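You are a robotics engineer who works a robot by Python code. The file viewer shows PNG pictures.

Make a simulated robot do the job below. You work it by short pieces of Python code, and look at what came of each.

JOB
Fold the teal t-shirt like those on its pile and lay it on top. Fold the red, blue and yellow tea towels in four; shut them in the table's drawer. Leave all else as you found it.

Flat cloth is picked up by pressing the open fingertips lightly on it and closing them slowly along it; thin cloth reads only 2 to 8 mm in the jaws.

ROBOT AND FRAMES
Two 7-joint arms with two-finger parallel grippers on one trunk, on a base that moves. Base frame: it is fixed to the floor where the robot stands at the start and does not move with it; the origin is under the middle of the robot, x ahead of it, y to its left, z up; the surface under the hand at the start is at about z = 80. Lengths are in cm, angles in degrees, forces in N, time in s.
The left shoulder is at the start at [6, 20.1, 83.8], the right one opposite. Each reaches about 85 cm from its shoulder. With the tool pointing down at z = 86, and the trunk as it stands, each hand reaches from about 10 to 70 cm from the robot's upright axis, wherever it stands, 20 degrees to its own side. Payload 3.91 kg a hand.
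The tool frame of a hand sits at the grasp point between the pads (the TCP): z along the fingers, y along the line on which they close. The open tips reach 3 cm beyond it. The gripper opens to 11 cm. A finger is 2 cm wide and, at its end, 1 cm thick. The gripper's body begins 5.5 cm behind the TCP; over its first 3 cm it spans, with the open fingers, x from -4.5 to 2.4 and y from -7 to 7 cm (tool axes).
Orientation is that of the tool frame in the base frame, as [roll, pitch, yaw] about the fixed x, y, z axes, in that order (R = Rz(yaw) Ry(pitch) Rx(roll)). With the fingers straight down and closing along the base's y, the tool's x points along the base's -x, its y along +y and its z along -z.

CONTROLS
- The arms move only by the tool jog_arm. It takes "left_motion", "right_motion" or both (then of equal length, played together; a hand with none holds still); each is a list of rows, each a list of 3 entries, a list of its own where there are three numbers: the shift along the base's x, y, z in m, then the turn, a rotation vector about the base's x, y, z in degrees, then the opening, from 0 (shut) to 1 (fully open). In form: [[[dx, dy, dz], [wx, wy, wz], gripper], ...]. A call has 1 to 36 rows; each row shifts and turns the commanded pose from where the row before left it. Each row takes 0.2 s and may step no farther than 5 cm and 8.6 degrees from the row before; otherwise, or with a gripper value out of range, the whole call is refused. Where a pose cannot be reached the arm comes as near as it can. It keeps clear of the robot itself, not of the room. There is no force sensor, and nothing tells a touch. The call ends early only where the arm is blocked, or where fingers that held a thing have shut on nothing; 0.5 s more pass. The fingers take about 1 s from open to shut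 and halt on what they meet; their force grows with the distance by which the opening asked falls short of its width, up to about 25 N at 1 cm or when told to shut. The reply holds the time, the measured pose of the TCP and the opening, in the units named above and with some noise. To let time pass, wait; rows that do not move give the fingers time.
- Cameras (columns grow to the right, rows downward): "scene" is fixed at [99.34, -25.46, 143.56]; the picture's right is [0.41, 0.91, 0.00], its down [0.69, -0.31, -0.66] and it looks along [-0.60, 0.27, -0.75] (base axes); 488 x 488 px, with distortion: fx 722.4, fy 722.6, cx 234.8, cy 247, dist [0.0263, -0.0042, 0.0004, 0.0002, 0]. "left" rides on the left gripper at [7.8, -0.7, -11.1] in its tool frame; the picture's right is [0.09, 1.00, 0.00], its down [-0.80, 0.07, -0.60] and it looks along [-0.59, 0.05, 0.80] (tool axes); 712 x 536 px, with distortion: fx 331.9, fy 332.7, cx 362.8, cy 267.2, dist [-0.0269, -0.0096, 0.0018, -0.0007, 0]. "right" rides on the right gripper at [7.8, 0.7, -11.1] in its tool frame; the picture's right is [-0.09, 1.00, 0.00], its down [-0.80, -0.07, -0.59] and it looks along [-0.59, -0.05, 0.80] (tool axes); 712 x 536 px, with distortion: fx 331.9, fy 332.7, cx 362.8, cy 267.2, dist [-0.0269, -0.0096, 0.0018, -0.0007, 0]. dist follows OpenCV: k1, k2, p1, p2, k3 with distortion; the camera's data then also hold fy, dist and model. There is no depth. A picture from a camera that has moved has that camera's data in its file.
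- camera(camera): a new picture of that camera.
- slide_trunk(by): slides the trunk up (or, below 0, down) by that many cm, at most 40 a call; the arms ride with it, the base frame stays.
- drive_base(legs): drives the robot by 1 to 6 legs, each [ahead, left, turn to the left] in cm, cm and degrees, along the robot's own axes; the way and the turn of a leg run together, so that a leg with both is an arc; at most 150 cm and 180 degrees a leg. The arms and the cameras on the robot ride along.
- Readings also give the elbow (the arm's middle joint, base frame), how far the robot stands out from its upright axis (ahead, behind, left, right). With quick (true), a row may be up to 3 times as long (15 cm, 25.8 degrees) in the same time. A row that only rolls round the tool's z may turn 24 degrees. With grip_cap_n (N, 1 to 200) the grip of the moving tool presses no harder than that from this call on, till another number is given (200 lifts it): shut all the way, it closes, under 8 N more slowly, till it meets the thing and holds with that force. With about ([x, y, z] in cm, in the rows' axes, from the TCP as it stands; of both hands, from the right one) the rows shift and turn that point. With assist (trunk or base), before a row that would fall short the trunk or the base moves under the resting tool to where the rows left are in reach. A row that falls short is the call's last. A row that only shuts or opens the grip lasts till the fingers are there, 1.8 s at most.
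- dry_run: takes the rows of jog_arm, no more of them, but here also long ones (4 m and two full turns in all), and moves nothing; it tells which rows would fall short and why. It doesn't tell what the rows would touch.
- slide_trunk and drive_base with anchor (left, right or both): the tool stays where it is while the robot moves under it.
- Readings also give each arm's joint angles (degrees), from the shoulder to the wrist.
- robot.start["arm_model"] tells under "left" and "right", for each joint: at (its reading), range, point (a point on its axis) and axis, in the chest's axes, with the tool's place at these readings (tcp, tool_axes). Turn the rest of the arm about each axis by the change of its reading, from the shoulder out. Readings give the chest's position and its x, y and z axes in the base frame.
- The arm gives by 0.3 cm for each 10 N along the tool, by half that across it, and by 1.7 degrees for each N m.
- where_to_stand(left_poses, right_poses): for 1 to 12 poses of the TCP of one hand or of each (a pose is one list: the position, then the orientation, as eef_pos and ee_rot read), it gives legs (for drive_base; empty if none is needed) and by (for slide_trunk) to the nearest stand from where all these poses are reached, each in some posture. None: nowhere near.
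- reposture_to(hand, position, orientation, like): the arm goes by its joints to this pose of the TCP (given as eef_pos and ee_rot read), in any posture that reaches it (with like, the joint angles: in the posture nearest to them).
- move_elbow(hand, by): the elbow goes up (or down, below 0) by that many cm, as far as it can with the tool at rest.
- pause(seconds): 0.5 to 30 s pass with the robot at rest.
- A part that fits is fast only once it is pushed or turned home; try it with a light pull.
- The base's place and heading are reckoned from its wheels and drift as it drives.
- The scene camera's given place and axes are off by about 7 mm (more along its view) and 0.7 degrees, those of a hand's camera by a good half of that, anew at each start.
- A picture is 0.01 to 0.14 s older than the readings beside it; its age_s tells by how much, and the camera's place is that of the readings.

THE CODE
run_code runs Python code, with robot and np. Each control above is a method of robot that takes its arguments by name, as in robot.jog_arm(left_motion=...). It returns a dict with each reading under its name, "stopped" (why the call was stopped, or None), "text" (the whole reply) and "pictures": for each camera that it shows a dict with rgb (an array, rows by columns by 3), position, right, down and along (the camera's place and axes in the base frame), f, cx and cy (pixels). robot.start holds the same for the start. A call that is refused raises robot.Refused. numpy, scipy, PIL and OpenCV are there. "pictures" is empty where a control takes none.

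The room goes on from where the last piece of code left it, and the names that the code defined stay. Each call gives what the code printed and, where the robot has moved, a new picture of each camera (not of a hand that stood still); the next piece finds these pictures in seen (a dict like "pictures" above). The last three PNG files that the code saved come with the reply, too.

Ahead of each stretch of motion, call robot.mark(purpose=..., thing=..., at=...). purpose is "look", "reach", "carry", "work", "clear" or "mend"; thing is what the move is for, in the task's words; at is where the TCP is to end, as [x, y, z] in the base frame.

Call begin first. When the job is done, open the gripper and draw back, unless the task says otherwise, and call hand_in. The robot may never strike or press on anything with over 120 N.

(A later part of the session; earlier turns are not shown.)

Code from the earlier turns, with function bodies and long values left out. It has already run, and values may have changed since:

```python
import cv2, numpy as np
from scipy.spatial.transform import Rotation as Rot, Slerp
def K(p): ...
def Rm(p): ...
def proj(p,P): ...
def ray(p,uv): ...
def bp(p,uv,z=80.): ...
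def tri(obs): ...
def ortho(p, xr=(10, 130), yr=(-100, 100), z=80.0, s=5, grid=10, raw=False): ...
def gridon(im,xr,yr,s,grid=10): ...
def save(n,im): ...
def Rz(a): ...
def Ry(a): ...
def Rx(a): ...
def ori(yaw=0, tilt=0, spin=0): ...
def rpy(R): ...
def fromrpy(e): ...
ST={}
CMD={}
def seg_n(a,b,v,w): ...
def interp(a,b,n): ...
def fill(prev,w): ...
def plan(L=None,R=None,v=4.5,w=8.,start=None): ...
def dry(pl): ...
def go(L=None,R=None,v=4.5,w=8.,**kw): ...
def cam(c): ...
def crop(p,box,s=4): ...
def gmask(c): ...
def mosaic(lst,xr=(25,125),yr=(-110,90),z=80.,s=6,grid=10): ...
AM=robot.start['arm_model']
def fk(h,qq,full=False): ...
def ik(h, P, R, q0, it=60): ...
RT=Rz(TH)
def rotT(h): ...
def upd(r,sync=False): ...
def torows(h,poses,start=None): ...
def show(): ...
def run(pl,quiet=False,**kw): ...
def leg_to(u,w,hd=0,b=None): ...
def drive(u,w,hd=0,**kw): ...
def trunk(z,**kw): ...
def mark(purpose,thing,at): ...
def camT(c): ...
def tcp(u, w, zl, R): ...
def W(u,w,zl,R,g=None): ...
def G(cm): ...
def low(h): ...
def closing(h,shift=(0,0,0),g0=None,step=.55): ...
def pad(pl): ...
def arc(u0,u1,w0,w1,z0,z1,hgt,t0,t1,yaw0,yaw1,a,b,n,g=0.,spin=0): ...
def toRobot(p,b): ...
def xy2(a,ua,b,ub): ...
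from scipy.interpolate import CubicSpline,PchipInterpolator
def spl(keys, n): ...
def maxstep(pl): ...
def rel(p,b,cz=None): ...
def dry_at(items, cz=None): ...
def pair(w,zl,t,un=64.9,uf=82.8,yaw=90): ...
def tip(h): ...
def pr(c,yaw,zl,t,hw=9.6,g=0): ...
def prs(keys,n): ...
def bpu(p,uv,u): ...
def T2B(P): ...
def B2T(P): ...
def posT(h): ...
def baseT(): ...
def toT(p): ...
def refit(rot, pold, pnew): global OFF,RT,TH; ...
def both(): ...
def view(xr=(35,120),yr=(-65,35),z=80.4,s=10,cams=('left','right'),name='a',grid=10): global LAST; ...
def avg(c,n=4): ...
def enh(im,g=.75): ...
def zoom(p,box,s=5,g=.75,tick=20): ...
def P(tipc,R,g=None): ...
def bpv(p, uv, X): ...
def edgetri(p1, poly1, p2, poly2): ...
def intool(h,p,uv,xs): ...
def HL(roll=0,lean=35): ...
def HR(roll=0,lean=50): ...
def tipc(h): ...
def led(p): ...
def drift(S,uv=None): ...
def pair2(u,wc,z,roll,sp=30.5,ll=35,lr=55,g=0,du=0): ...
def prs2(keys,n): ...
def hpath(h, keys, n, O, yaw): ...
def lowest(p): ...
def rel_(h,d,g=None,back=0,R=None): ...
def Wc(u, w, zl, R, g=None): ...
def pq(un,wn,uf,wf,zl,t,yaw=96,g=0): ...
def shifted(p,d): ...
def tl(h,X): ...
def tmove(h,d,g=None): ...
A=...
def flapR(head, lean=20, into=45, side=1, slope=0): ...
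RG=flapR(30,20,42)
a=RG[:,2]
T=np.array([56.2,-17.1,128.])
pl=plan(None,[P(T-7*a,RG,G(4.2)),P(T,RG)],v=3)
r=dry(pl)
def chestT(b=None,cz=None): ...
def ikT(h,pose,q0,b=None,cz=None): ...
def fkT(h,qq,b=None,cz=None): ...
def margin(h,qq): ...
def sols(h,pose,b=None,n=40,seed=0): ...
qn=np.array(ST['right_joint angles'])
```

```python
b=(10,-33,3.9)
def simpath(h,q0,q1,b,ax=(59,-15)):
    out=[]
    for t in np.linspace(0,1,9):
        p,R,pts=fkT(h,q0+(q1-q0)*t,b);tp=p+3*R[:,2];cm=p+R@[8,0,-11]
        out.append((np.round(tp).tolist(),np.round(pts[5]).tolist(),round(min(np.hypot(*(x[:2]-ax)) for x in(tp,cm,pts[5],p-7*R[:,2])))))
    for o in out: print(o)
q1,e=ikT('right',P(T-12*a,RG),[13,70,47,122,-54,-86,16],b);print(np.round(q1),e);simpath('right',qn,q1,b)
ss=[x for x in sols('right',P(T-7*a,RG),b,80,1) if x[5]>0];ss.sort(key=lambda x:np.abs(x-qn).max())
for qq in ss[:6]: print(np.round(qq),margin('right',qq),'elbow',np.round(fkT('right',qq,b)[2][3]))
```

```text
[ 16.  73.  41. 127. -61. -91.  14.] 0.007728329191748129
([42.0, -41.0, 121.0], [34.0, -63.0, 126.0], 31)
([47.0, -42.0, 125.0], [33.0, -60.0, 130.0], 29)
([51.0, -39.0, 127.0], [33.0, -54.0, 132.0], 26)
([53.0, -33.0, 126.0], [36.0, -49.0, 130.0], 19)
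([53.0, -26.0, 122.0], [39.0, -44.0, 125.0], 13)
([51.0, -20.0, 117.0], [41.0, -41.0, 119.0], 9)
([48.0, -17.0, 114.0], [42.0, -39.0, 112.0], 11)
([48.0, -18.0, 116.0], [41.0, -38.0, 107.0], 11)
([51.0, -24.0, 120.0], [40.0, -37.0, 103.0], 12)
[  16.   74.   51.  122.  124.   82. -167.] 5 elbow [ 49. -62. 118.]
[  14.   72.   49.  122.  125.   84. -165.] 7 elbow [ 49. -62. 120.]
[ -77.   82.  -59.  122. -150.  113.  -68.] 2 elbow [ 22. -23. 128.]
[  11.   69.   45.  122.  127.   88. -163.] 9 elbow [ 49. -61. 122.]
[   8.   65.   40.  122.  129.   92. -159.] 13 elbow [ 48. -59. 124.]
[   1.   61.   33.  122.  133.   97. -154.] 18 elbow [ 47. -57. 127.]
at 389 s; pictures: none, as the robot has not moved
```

```python
def repost(h,pose,like):
    r=robot.reposture_to(hand=h,position=[float(x) for x in T2B(pose[0])],orientation=[float(x) for x in rpy(RT@pose[1])],like=[float(x) for x in like]);upd(r,True);show();return r
drive(10,-33,3.9,anchor='left')
pre=P(T-12*a+[-2,-6,2],RG);q1,e=ikT('right',pre,[13,70,47,122,-54,-86,16]);print(np.round(q1))
repost('right',pre,q1)
pl=plan(None,[P(T-7*a,RG,G(4.2))],v=2.5);r=dry(pl)
if 'every row' in r['text']:
    run(pl);B=dict(both());save('a',zoom(B['right'],(200,40,520,310),3));save('b',zoom(B['left'],(560,80,712,260),5))
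```

```text
left [ 60.09 -13.73 152.81] z [ 0.78 -0.14 -0.61] y [-0.62  0.03 -0.79] open 0.24 q [-46.8, 15.5, -24.6, 42.2, 165.0, -78.3, -86.0]
right [ 41.1  -43.74 121.64] z [ 0.33  0.92 -0.21] y [-0.94  0.34 -0.  ] open 9.03 q [-78.9, -58.3, -53.0, 137.3, -14.6, 32.1, -42.4]
t 392.1 baseT [  9.9  -32.91   3.8 ] chest z 112.36 stopped None
[ 26.  64.  42. 136. -64. -91.  17.]
Traceback (most recent call last):
  File "code99", line 6, in <module>
    repost('right',pre,q1)
    ~~~~~~^^^^^^^^^^^^^^^^
  File "code99", line 3, in repost
    r=robot.reposture_to(hand=h,position=[float(x) for x in T2B(pose[0])],orientation=[float(x) for x in rpy(RT@pose[1])],like=[float(x) for x in like]);upd(r,True);show();return r
Refused: it found no way there; nothing moved
at 393 s; pictures: scene, right, left
```

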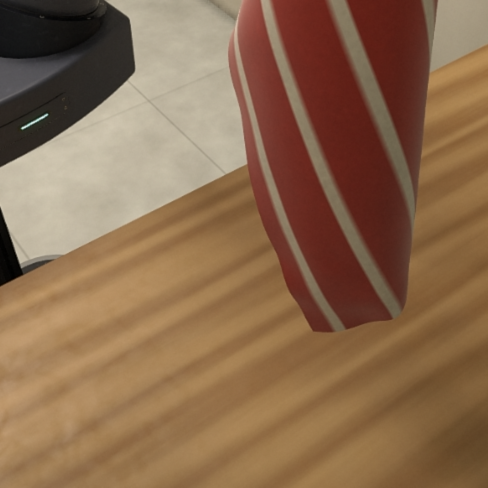

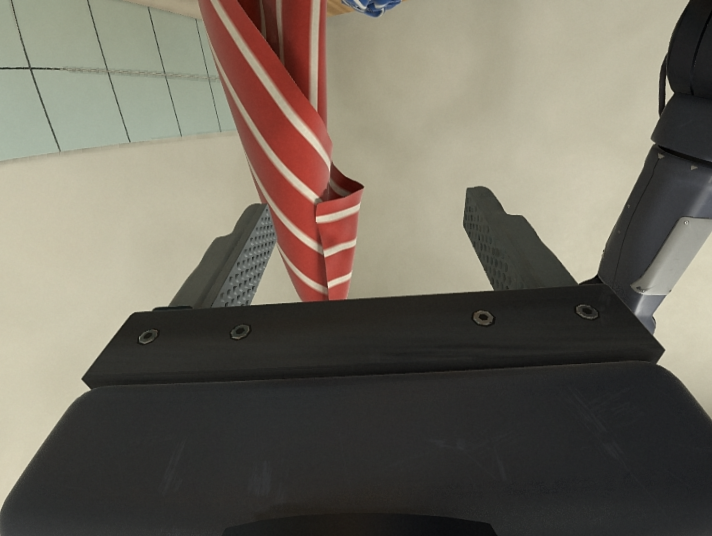

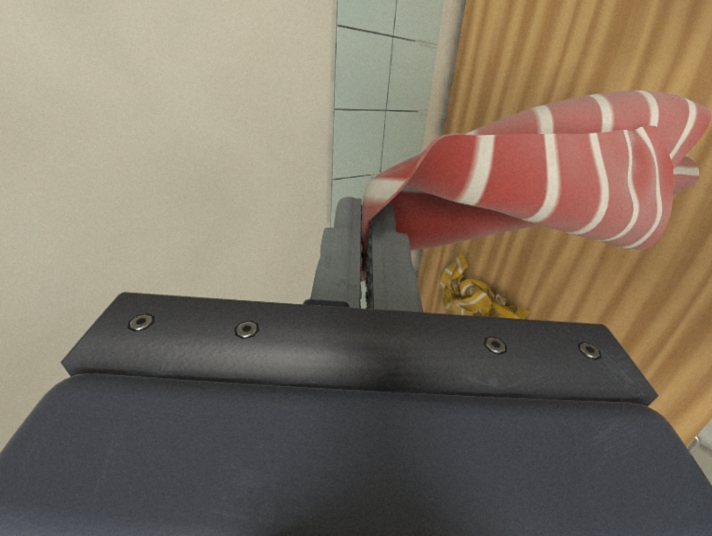

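```python
B=dict(both())
C,res=tri([(B['left'],(657,126)),(B['right'],(316,201))]);print(C,res,tri([(B['left'],(640,128)),(B['right'],(317,220))]),tri([(B['left'],(655,246)),(B['right'],(363,187))]))
T=C+[-.7,2.2,2.4]
pl=plan(None,[P(T-7*a,RG,G(4.2)),P(T,RG)],v=3);r=dry(pl)
for d in([-2,-6,2],[-2,-6,-2],[0,-8,-4]):
    pre=P(T-12*a+d,RG);q1,e=ikT('right',pre,[13,70,47,122,-54,-86,16]);qn=np.array(ST['right_joint angles'])
    ps=np.array([fkT('right',qn+(q1-qn)*t)[0] for t in np.linspace(0,1,21)]);print(d,np.round(q1),np.round(pre[0]),'dip',round(min(ps[0,2],ps[-1,2])-ps[:,2].min(),1))
```

```text
[ 57.37 -19.22 125.49] [0.19 0.19] (array([ 57.85, -18.94, 128.08]), array([0.25, 0.25])) (array([ 54.25, -10.24, 125.62]), array([0.03, 0.03]))
dry 13 rows step 1 : right hand would fall short: row 7, 8, 9, 10, 11, 12, 13 (row 7: joint 1, 2 at its end (1 is at the shoulder); short by 0.8 cm and 2.0 degrees; another posture of the arm reaches the last pose; with assist the robot looks for a place from which the rows are in reach)
[-2, -6, 2] [ 26.  64.  42. 135. -64. -91.  18.] [ 48. -31. 119.] dip 5.3
[-2, -6, -2] [ 26.  71.  35. 133. -72. -94.  16.] [ 48. -31. 115.] dip 4.2
[0, -8, -4] [ 29.  71.  32. 129. -76. -93.  22.] [ 50. -33. 113.] dip 3.2
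at 393 s; pictures: scene
```

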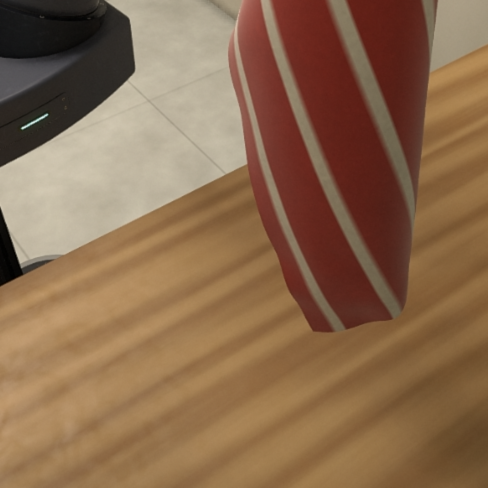

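```python
pre=P(T-12*a+[-1,-7,-3],RG);q1,e=ikT('right',pre,[13,70,47,122,-54,-86,16])
repost('right',pre,q1)
pl=plan(None,[P(T-7*a,RG,G(4.2))],v=2.5);r=dry(pl)
if 'every row' in r['text']:
    run(pl);B=dict(both());save('a',zoom(B['right'],(200,40,520,310),3));save('b',zoom(B['left'],(560,80,712,260),5))
```

```text
Traceback (most recent call last):
  File "code101", line 3, in <module>
    repost('right',pre,q1)
    ~~~~~~^^^^^^^^^^^^^^^^
  File "code99", line 3, in repost
    r=robot.reposture_to(hand=h,position=[float(x) for x in T2B(pose[0])],orientation=[float(x) for x in rpy(RT@pose[1])],like=[float(x) for x in like]);upd(r,True);show();return r
Refused: it found no way there; nothing moved
at 393 s; pictures: scene
```

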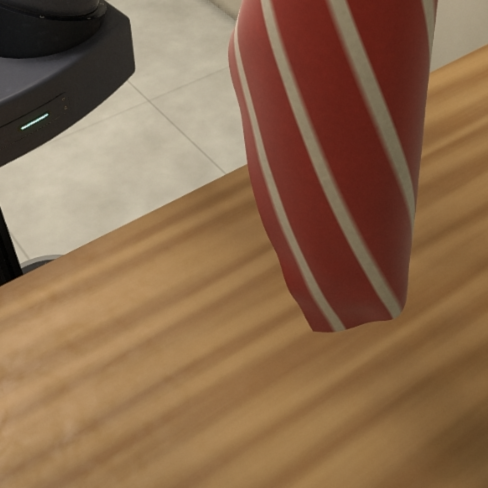

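```python
print(B2T(ST['right_elbow']))
for via in [P((58,-42,112),ori(30,50)),P((55,-40,105),ori(20,30)),P((62,-42,125),ori(20,80,-40)),P((60,-36,112),ori(40,85,-45)),P((48,-32,108),ori(30,70,-40))]:
    pl=plan(None,[via,P(T-9*a,RG,G(4.2)),P(T,RG)],v=4);r=dry(pl)
```

```text
[ 13.94 -85.43 119.4 ]
dry 23 rows step 1 : every row is in reach
dry 27 rows step 1 : every row is in reach
dry 21 rows step 1 : every row is in reach
dry 18 rows step 1 : right hand would fall short: row 12, 13, 14, 15, 16, 17, 18 (row 12: joint 1, 2 at its end (1 is at the shoulder); short by 2.0 cm and 6.0 degrees; another posture of the arm reaches the last pose; with assist the robot looks for a place from which the rows are in reach)
dry 20 rows step 1 : right hand would fall short: row 4, 5, 6, 7, 8, 16, 17, 18, 19, 20 (row 4: joint 4 at its end (1 is at the shoulder); short by 0.8 cm and 3.0 degrees; another posture of the arm reaches the last pose; with assist the robot looks for a place from which the rows are in reach)
at 393 s; pictures: scene
```

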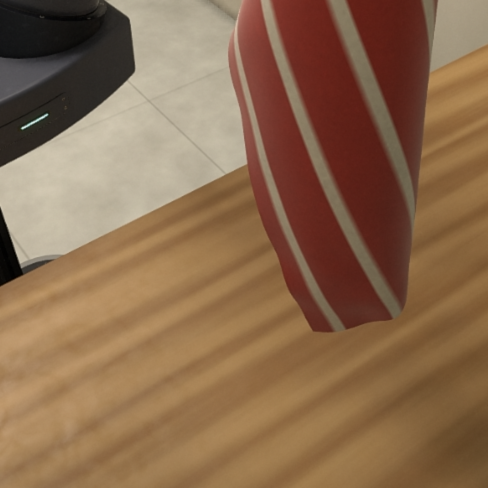

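```python
via=P((62,-42,125),ori(20,80,-40))
r=dry(plan(None,[via,P(T-9*a,RG,G(4.2)),P(T+5*a,RG),P((62,-43,138),HR(0,60))],v=4))
if 'every row' not in r['text']:
    via=P((58,-42,112),ori(30,50));r=dry(plan(None,[via,P(T-9*a,RG,G(4.2)),P(T+5*a,RG),P((62,-43,138),HR(0,60))],v=4))
if 'every row' in r['text']:
    go(None,[via,P(T-9*a,RG,G(4.2)),P(T-7*a,RG)],v=[4,4,2]);B=dict(both());save('a',zoom(B['right'],(200,40,520,310),3));save('b',zoom(B['left'],(560,80,712,260),5))
```

```text
dry 35 rows step 1 : every row is in reach
left [ 60.08 -13.57 152.81] z [ 0.78 -0.14 -0.61] y [-0.62  0.03 -0.79] open 0.24 q [-47.1, 15.3, -24.6, 42.5, 164.7, -78.2, -85.8]
right [ 52.18 -22.48 120.88] z [0.45 0.55 0.7 ] y [-0.76 -0.17  0.63] open 4.17 q [-17.4, 54.9, 11.5, 121.2, -34.9, -109.6, 40.1]
t 397.7 baseT [  9.9  -32.91   3.8 ] chest z 112.4 stopped None
right err [ 0.04  0.09 -0.03] 0.1
at 398 s; pictures: scene, right, a.png, b.png
```

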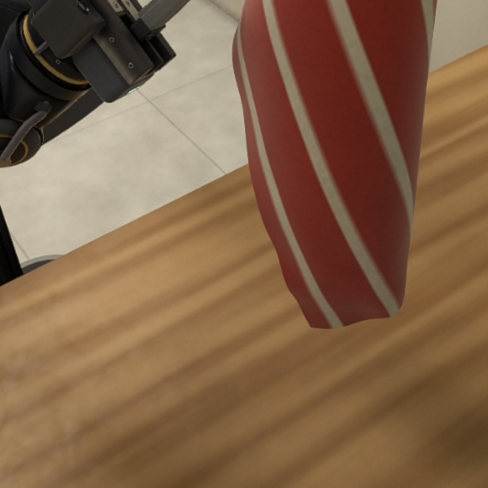

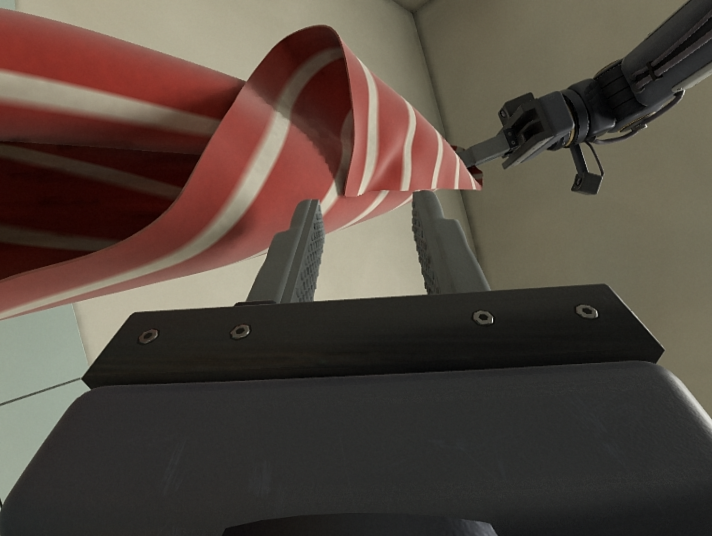

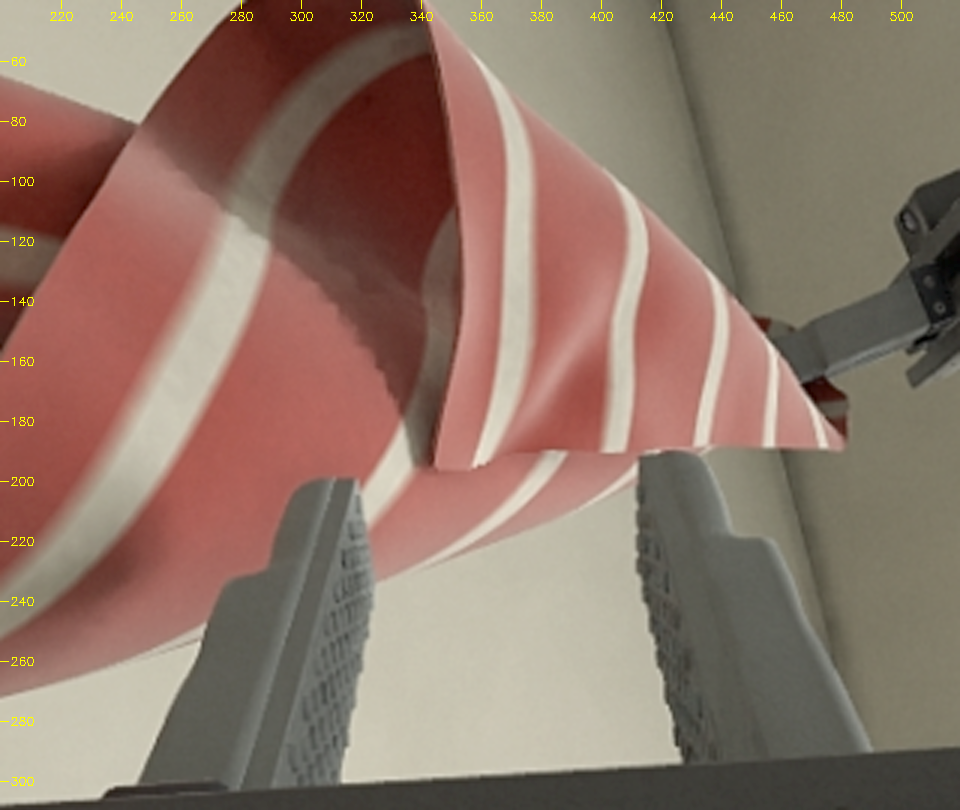

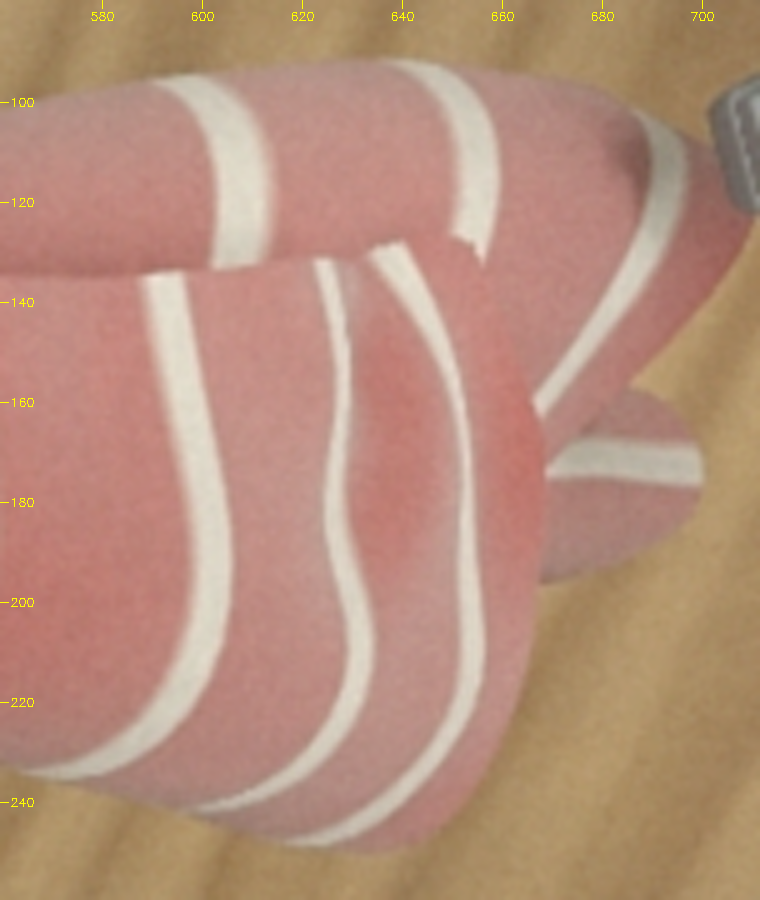

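```python
B=dict(both())
C,res=tri([(B['left'],(654,129)),(B['right'],(344.5,196))]);print(tl('right',C),res,tl('right',tri([(B['left'],(637,129)),(B['right'],(360,195))])[0]))
E=edgetri(B['right'],[(347,180),(351,160),(354,135),(352,105)],B['left'],[(654,129),(661,147),(667,163),(668,185),(665,215),(655,240),(635,250)]);print([tl('right',x[:3]).tolist() for x in E],E[:,3])
E=edgetri(B['right'],[(335,195),(328,208),(321,213)],B['left'],[(645,92),(655,105),(656,120),(654,130)]);print('stripe2',[tl('right',x[:3]).tolist() for x in E],E[:,3])
E=edgetri(B['right'],[(282,118),(270,150),(250,190),(220,228)],B['left'],[(667,162),(680,145),(692,125),(693,108),(687,100)]);print('stripe1',[tl('right',x[:3]).tolist() for x in E],E[:,3])
```

```text
[-1.2 -1.2  8.3] [0.36 0.36] [-2.1 -0.3 10.3]
[[0.3, -0.9, 8.3], [1.4, -0.5, 8.5], [2.7, -0.2, 9.1], [4.2, -0.2, 9.7]] [0.01 0.02 0.   0.03]
stripe2 [[-0.9, -1.7, 8.0], [-1.1, -2.2, 7.5], [-1.1, -2.6, 7.0]] [0.74 0.   0.  ]
stripe1 [[3.6, -3.8, 6.0], [3.1, -4.3, 5.5], [2.2, -5.0, 3.3], [1.5, -5.8, 1.1]] [1.88 0.32 0.   0.01]
at 398 s; pictures: none, as the robot has not moved
```

```python
pl=plan(None,[tmove('right',(1.5,.7,3)),tmove('right',(1.5,.7,6.2)),tmove('right',(1.5,1.3,8.4))],v=1.2);r=dry(pl)
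if 'every row' in r['text']:
    run(pl);B=dict(both());save('a',zoom(B['right'],(220,100,500,320),4));save('b',zoom(B['left'],(560,60,712,260),5))
```

```text
dry 8 rows step 1 : every row is in reach
left [ 60.1  -13.54 152.8 ] z [ 0.78 -0.14 -0.61] y [-0.62  0.02 -0.79] open 0.24 q [-47.1, 15.3, -24.6, 42.5, 164.7, -78.2, -85.8]
right [ 54.24 -16.84 126.96] z [0.45 0.55 0.7 ] y [-0.76 -0.17  0.63] open 4.17 q [-22.0, 50.9, 17.6, 111.6, -26.6, -95.8, 41.4]
t 400.8 baseT [  9.9  -32.91   3.8 ] chest z 112.4 stopped None
right err [-0.01  0.07 -0.12] 0.1
at 402 s; pictures: scene, right, a.png, b.png
```

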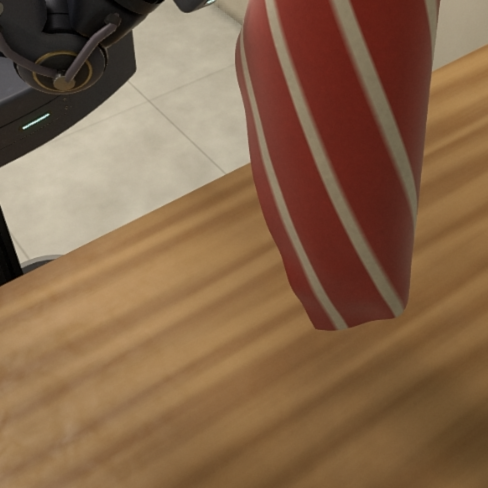

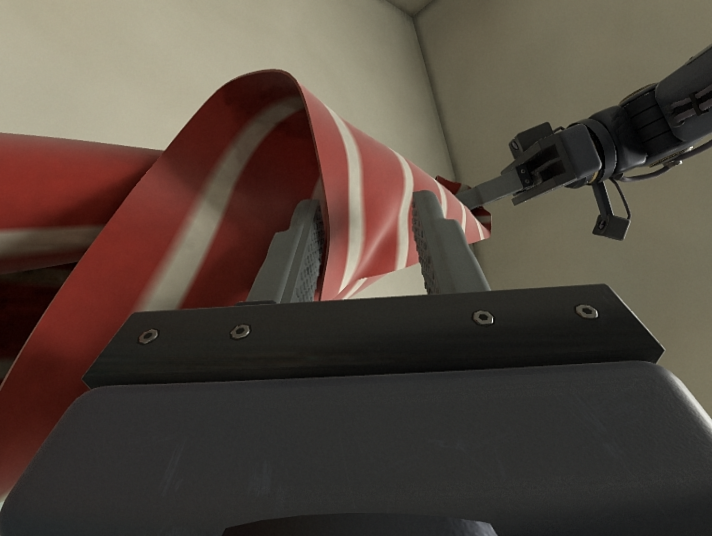

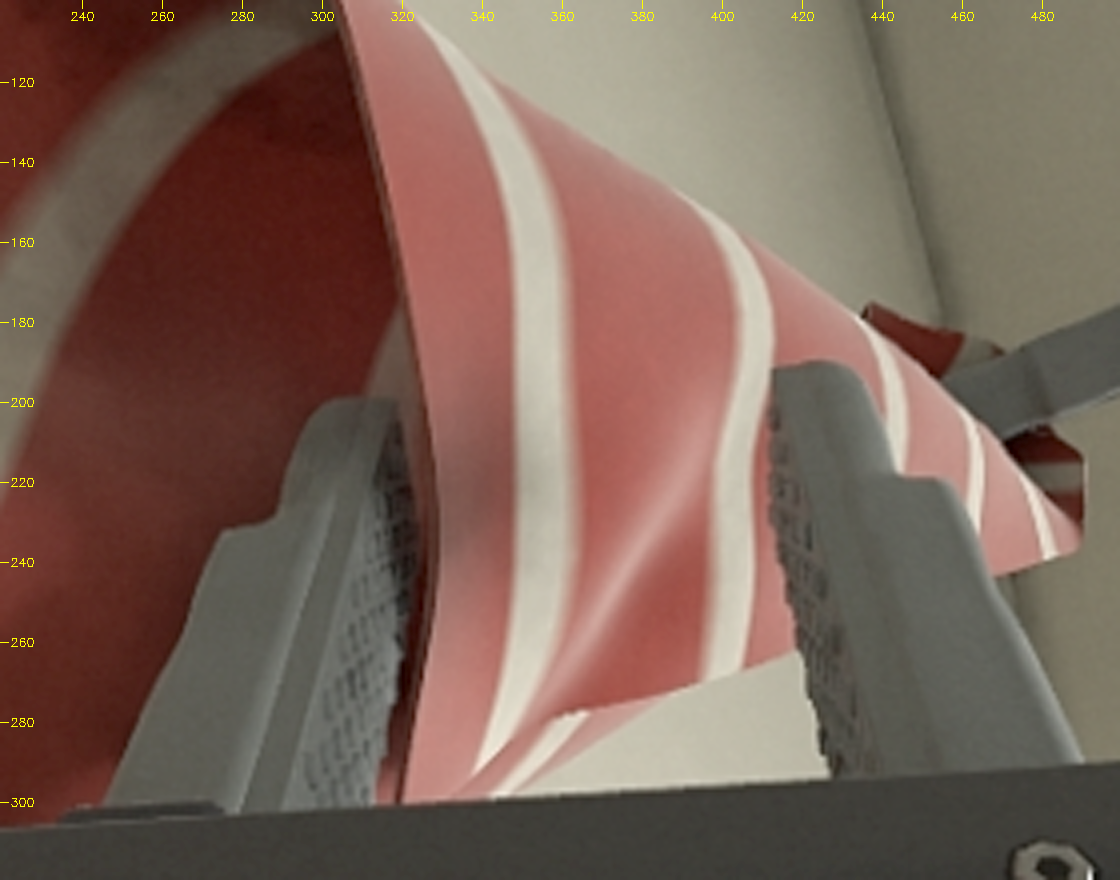

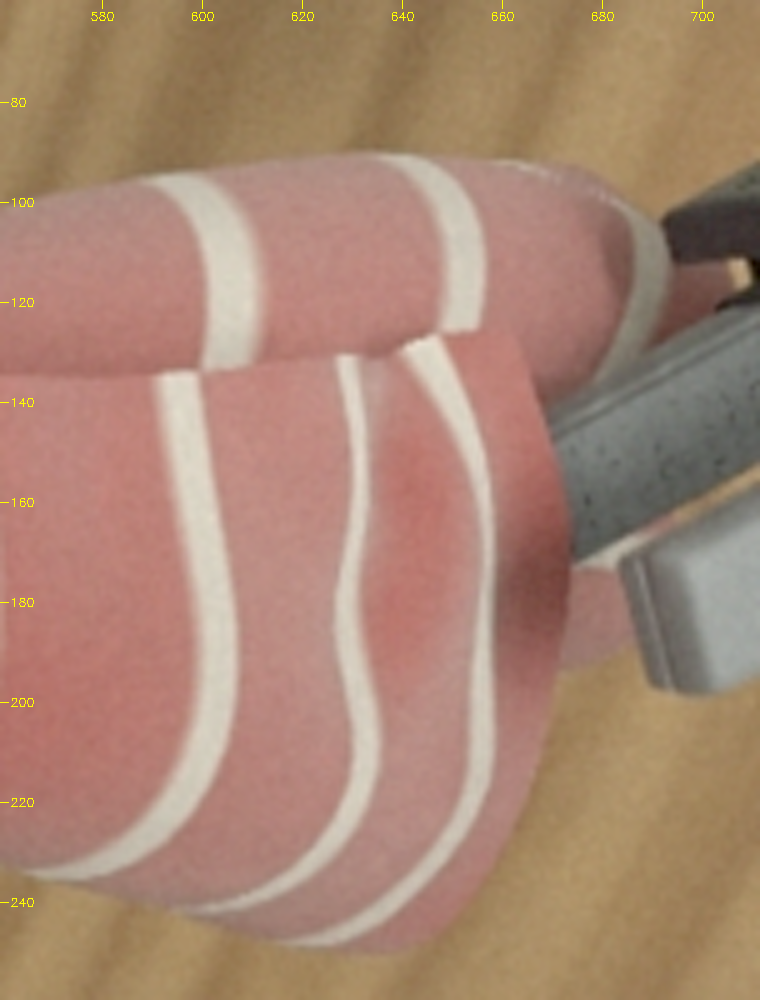

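```python
import time
pl_,pr_,ps_=camT('left'),camT('right'),camT('scene')
save('a',pl_['rgb']);save('b',pr_['rgb']);save('c',ps_['rgb'])
```

```text
at 402 s; pictures: a.png, b.png, c.png
```

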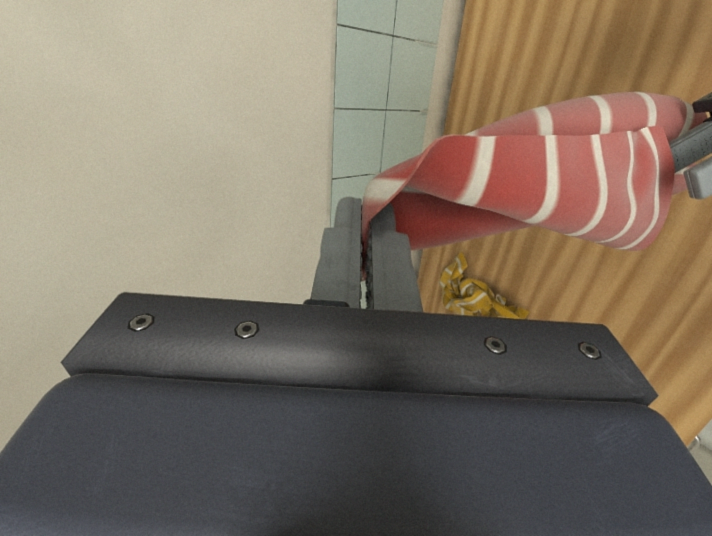

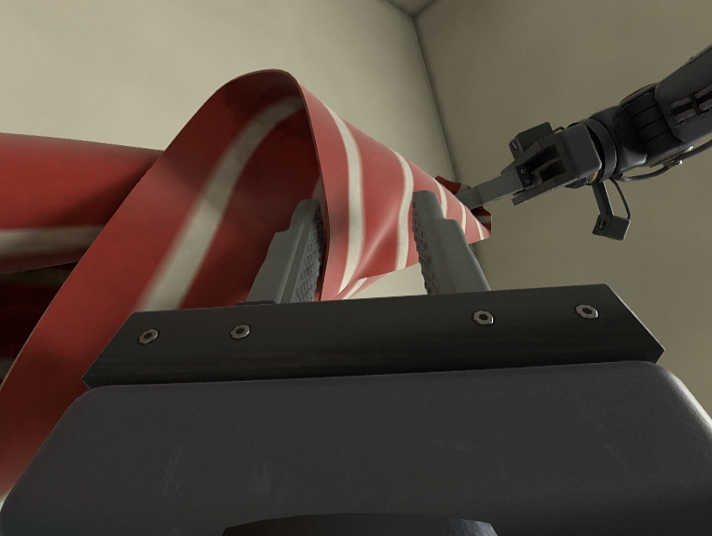

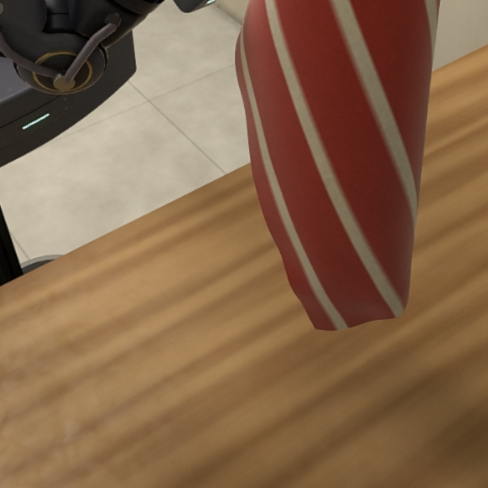

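```python
mark('reach','red tea towel',CMD['right'][0])
run({'right':closing('right',step=.9)})
print(tipc('left'),tipc('right'),np.linalg.norm(tipc('left')-tipc('right')))
```

```text
left [ 60.1  -13.54 152.8 ] z [ 0.78 -0.14 -0.61] y [-0.62  0.02 -0.79] open 0.24 q [-47.1, 15.3, -24.6, 42.5, 164.7, -78.2, -85.8]
right [ 54.23 -16.86 126.96] z [0.46 0.56 0.7 ] y [-0.76 -0.17  0.63] open 0.21 q [-21.9, 50.8, 17.7, 111.8, -26.4, -95.7, 41.4]
t 403.6 baseT [  9.9  -32.91   3.8 ] chest z 112.4 stopped None
right err [-0.03  0.05 -0.12] 0.3
[ 62.42412841 -14.14724422 150.96707623] [ 55.61317545 -15.24813703 129.1720388 ] 22.86098645682755
at 404 s; pictures: scene, right
```

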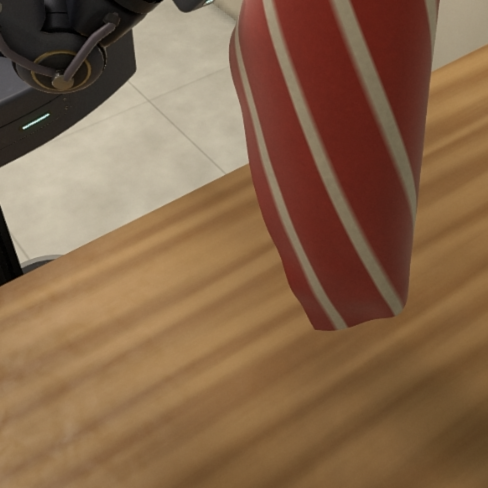

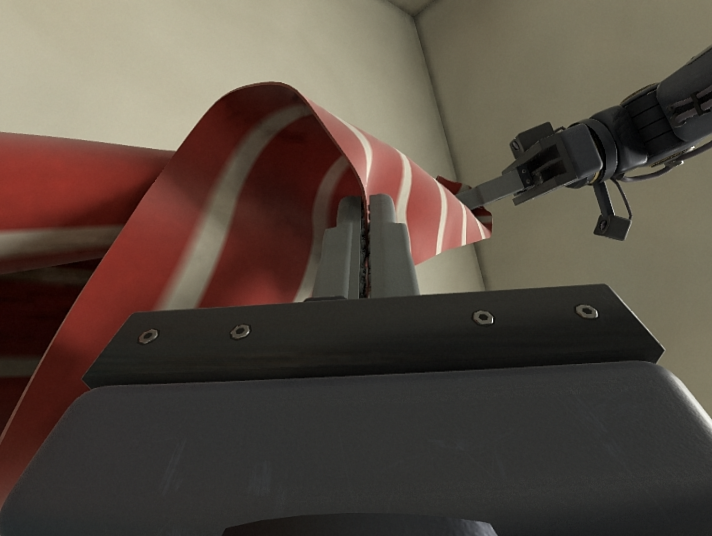

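```python
def chk(pl):
    d=[np.linalg.norm((l[0]+3*l[1][:,2])-(r[0]+3*r[1][:,2])) for l,r in zip(pl['left'],pl['right'])];print('span',np.round(d,1))
for roll in (0,20,35):
    Lw=[P((58,-13.5,146),HL(40,0),0),P((54,-14.5,139),HL(roll,5),0)]
    Rm_=Rot.from_rotvec(.4*Rot.from_matrix(HR(roll,60)@CMD['right'][1].T).as_rotvec()).as_matrix()@CMD['right'][1]
    Rw=[P((53,-30,130),Rm_,0),P((54,-41,139),HR(roll,60),0)]
    pl=plan(Lw,Rw,v=3.5,w=7);chk(pl);dry(pl)
```

```text
span [22.1 21.6 21.5 21.8 22.5 23.5 22.9 22.6 22.5 22.6 23.  23.6 24.3 25.3
 26.5]
dry 15 rows step 1 : left hand would fall short: row 13, 14, 15 (row 13: joint 5, 6 at its end (1 is at the shoulder); short by 0.5 cm and 5.0 degrees; no clear posture reaches the last pose from here; it does with the tool turned by [3.0, -15.0, 1.0] degrees about the base axes; with assist the robot looks for a place from which the rows are in reach)
span [22.1 21.7 21.5 21.6 22.  22.6 23.5 23.  22.7 22.5 22.6 22.8 23.2 23.8
 24.5 25.5 26.5]
dry 17 rows step 1 : every row is in reach
span [22.2 21.7 21.5 21.6 22.  22.6 23.5 23.  22.7 22.6 22.6 22.8 23.2 23.8
 24.6 25.5 26.5]
dry 17 rows step 1 : every row is in reach
at 404 s; pictures: scene
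```

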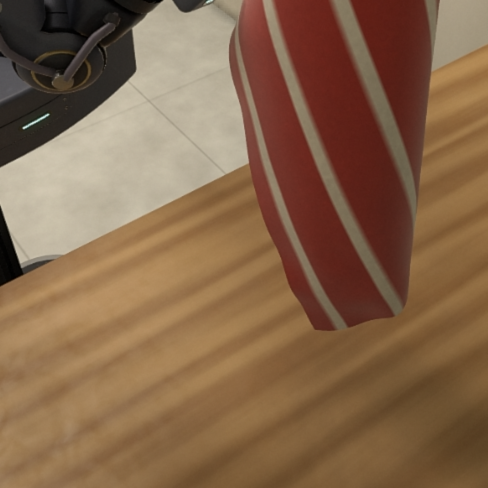

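```python
roll=20
Lw=[P((58,-13.5,146),HL(40,0),0),P((53,-14.5,139),HL(roll,5),0)]
Rm_=Rot.from_rotvec(.4*Rot.from_matrix(HR(roll,60)@CMD['right'][1].T).as_rotvec()).as_matrix()@CMD['right'][1]
Rw=[P((53,-30,130),Rm_,0),P((53,-41,139),HR(roll,60),0)]
SP=plan(Lw,Rw,v=3.5,w=7)
def key2(u,z,roll,ll=5,lr=60,wl=-14.5,wr=-42): return P((u,wl,z),HL(roll,ll),0),P((u,wr,z),HR(roll,lr),0)
ks=[key2(57,132,20),key2(67,122,20),key2(76,113,20),key2(82,107,20),key2(74,102.5,20),key2(64,96,25),key2(57,88,38),key2(54,83.6,45)]
pl={'left':[Lw[0],Lw[1]]+[k[0] for k in ks],'right':[Rw[0],Rw[1]]+[k[1] for k in ks]}
dry(pl)
print([lowest(k) for k in ks[-1]])
```

```text
dry 10 rows step 1 : every row is in reach
[82.8, 80.2]
at 404 s; pictures: scene
```

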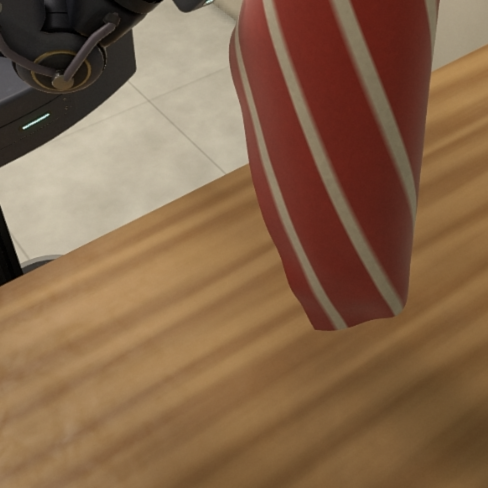

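```python
mark('work','red tea towel',Rw[1][0])
run(SP)
```

```text
left [ 51.98 -14.19 141.86] z [ 0.34 -0.09 -0.94] y [-0.94  0.   -0.34] open 0.24 q [-43.6, 11.6, -16.1, 56.2, 162.4, -100.5, -75.2]
right [ 52.55 -43.58 140.28] z [ 0.17  0.87 -0.47] y [-0.94 -0.   -0.34] open 0.21 q [-10.2, 0.4, -5.3, 79.9, -141.1, -81.2, 84.4]
t 408.3 baseT [  9.9  -32.91   3.8 ] chest z 112.32 stopped None
left err [0.01 0.05 0.05] 0.2
right err [ 0.06  0.02 -0.13] 0.2
at 409 s; pictures: scene, right, left
```

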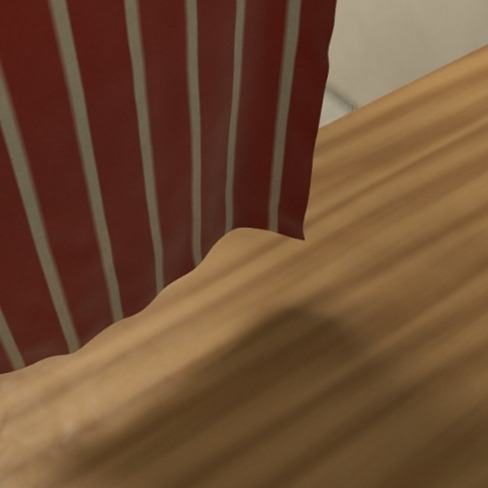

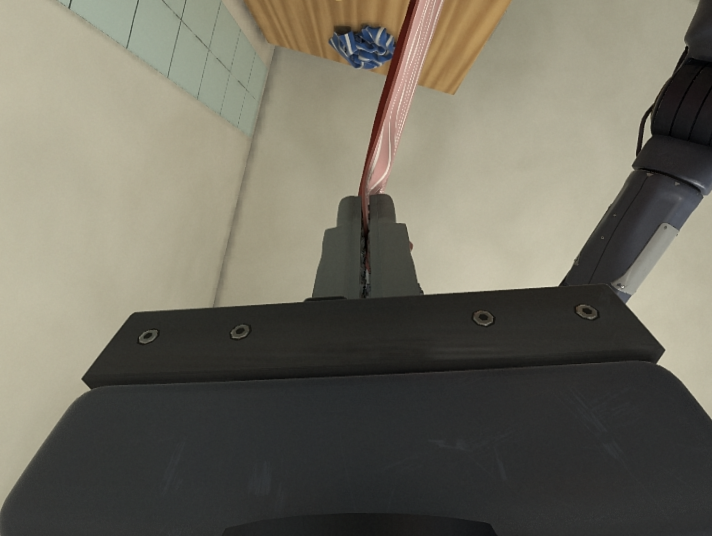

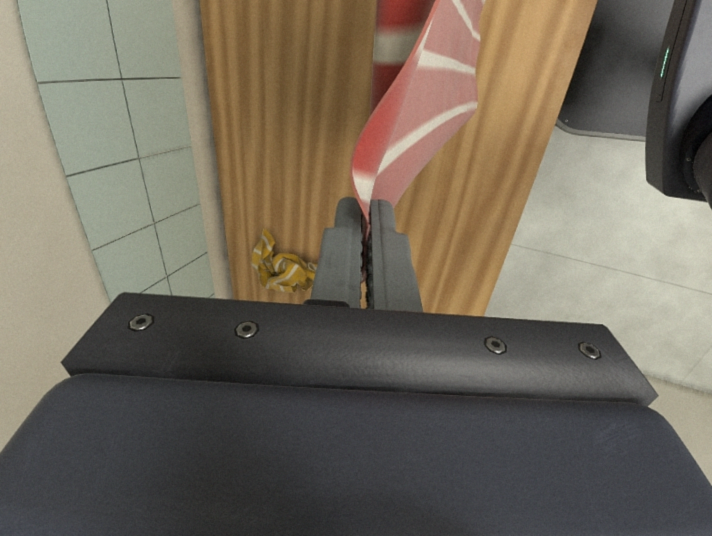

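```python
S=avg('scene')
for u in (50,53,56): print(u,bpu(S,[(305,240),(240,228),(150,302),(60,357),(2,373)],u).tolist())
Lc=avg('left');Rc=avg('right')
save('a',zoom(Lc,(300,0,520,260),4));save('b',zoom(Rc,(290,0,510,320),3))
print(drift.__doc__)
```

```text
50 [[50.0, -4.8, 79.0], [50.0, -14.5, 87.4], [50.0, -26.1, 83.5], [50.0, -36.6, 82.7], [50.0, -42.1, 85.1]]
53 [[53.0, -7.8, 83.7], [53.0, -16.8, 91.4], [53.0, -27.5, 87.8], [53.0, -37.2, 87.1], [53.0, -42.3, 89.3]]
56 [[56.0, -10.7, 88.3], [56.0, -19.0, 95.5], [56.0, -28.9, 92.1], [56.0, -37.9, 91.5], [56.0, -42.6, 93.5]]
None
at 411 s; pictures: a.png, b.png
```

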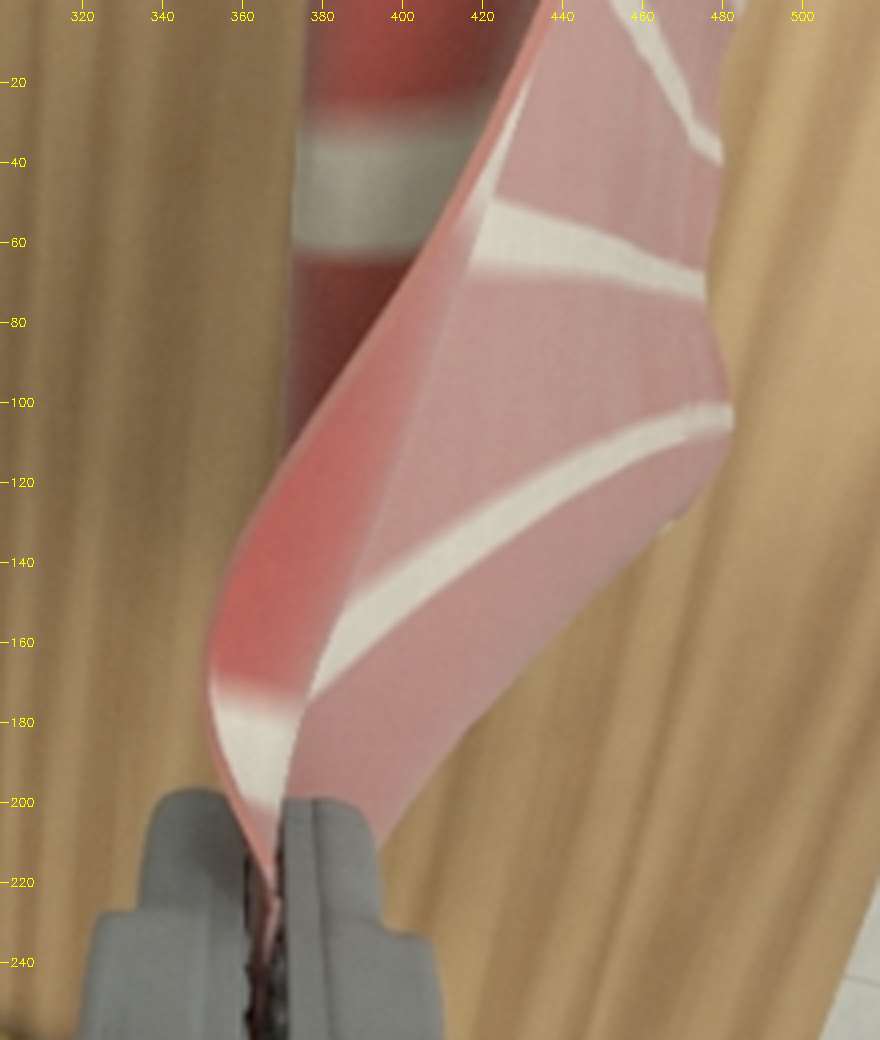

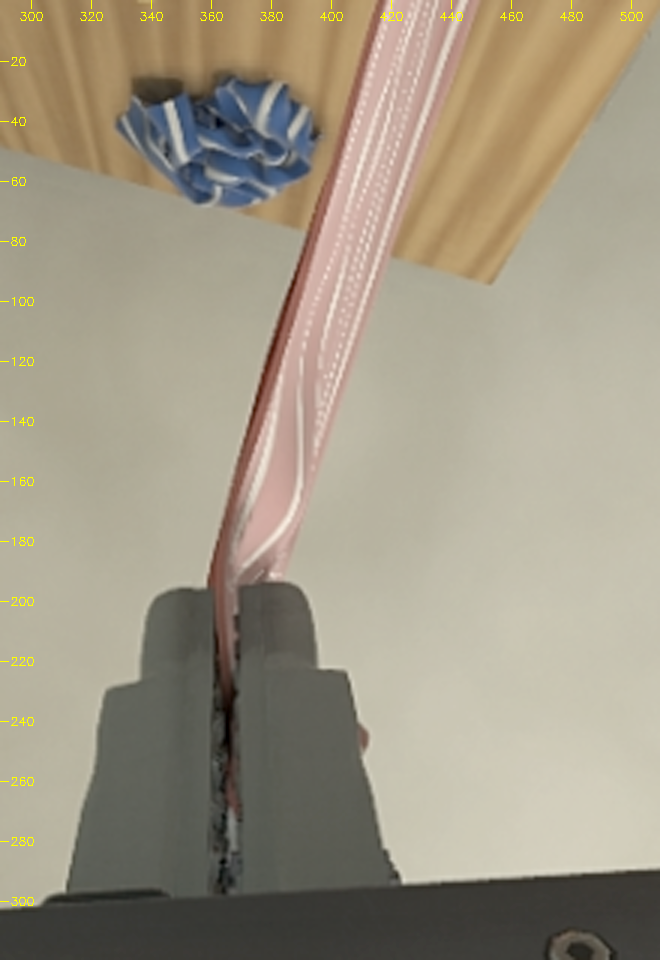

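```python
def path2(keys,n):
    # keys: u,z,roll,ll,lr,wl,wr
    k=np.array(keys,float);f=PchipInterpolator(np.arange(len(k)),k);L=[];R=[]
    for x in f(np.linspace(0,len(k)-1,n+1)[1:]):
        l,r=key2(*x);L.append(list(l));R.append(list(r))
    return {'left':L,'right':R}
pl=path2([(53,139,20,5,60,-14.5,-41),(56,132,20,5,60,-14.3,-41.7),(65,122,20,5,58,-14.3,-41.7),(74,113,20,5,55,-14.3,-41.7),(80,107,20,5,52,-14.3,-41.7)],18)
print(maxstep(pl));r=dry(pl)
if 'every row' in r['text']:
    mark('work','red tea towel',pl['right'][-1][0]);run(pl)
```

```text
{'left': (np.float64(3.3), np.float64(0.0)), 'right': (np.float64(3.3), np.float64(0.7))}
dry 18 rows step 1 : every row is in reach
left [ 79.   -14.13 109.75] z [ 0.34 -0.09 -0.94] y [-0.94  0.   -0.34] open 0.24 q [0.2, 54.5, 23.9, 48.1, 140.9, -66.4, -75.0]
right [ 79.37 -43.9  108.53] z [ 0.21  0.79 -0.57] y [-0.94  0.   -0.34] open 0.21 q [3.0, 54.2, -11.5, 51.9, -132.4, -69.7, 56.3]
t 415.3 baseT [  9.9  -32.91   3.8 ] chest z 112.45 stopped None
left err [ 0.02 -0.09 -0.06] 0.4
right err [ 0.01  0.16 -0.21] 0.4
at 416 s; pictures: scene, right, left
```

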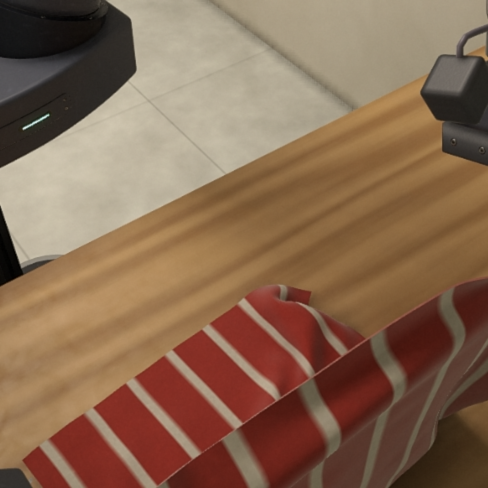

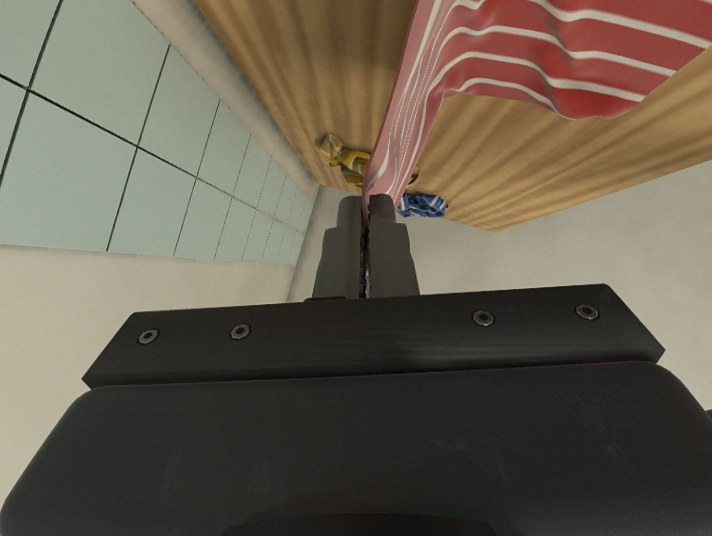

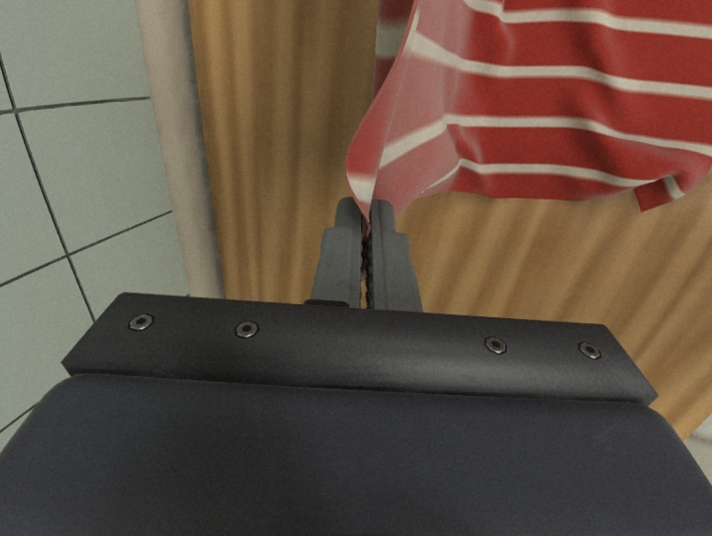

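```python
S=avg('scene');Lc=avg('left');Rc=avg('right')
save('a',np.hstack([ortho(S,(45,95),(-50,0),80.3,12,5),ortho(Lc,(45,95),(-50,0),80.3,12,5)]))
save('b',zoom(S,(200,250,400,420),5));save('c',zoom(Lc,(520,80,712,240),5))
```

```text
at 416 s; pictures: a.png, b.png, c.png
```

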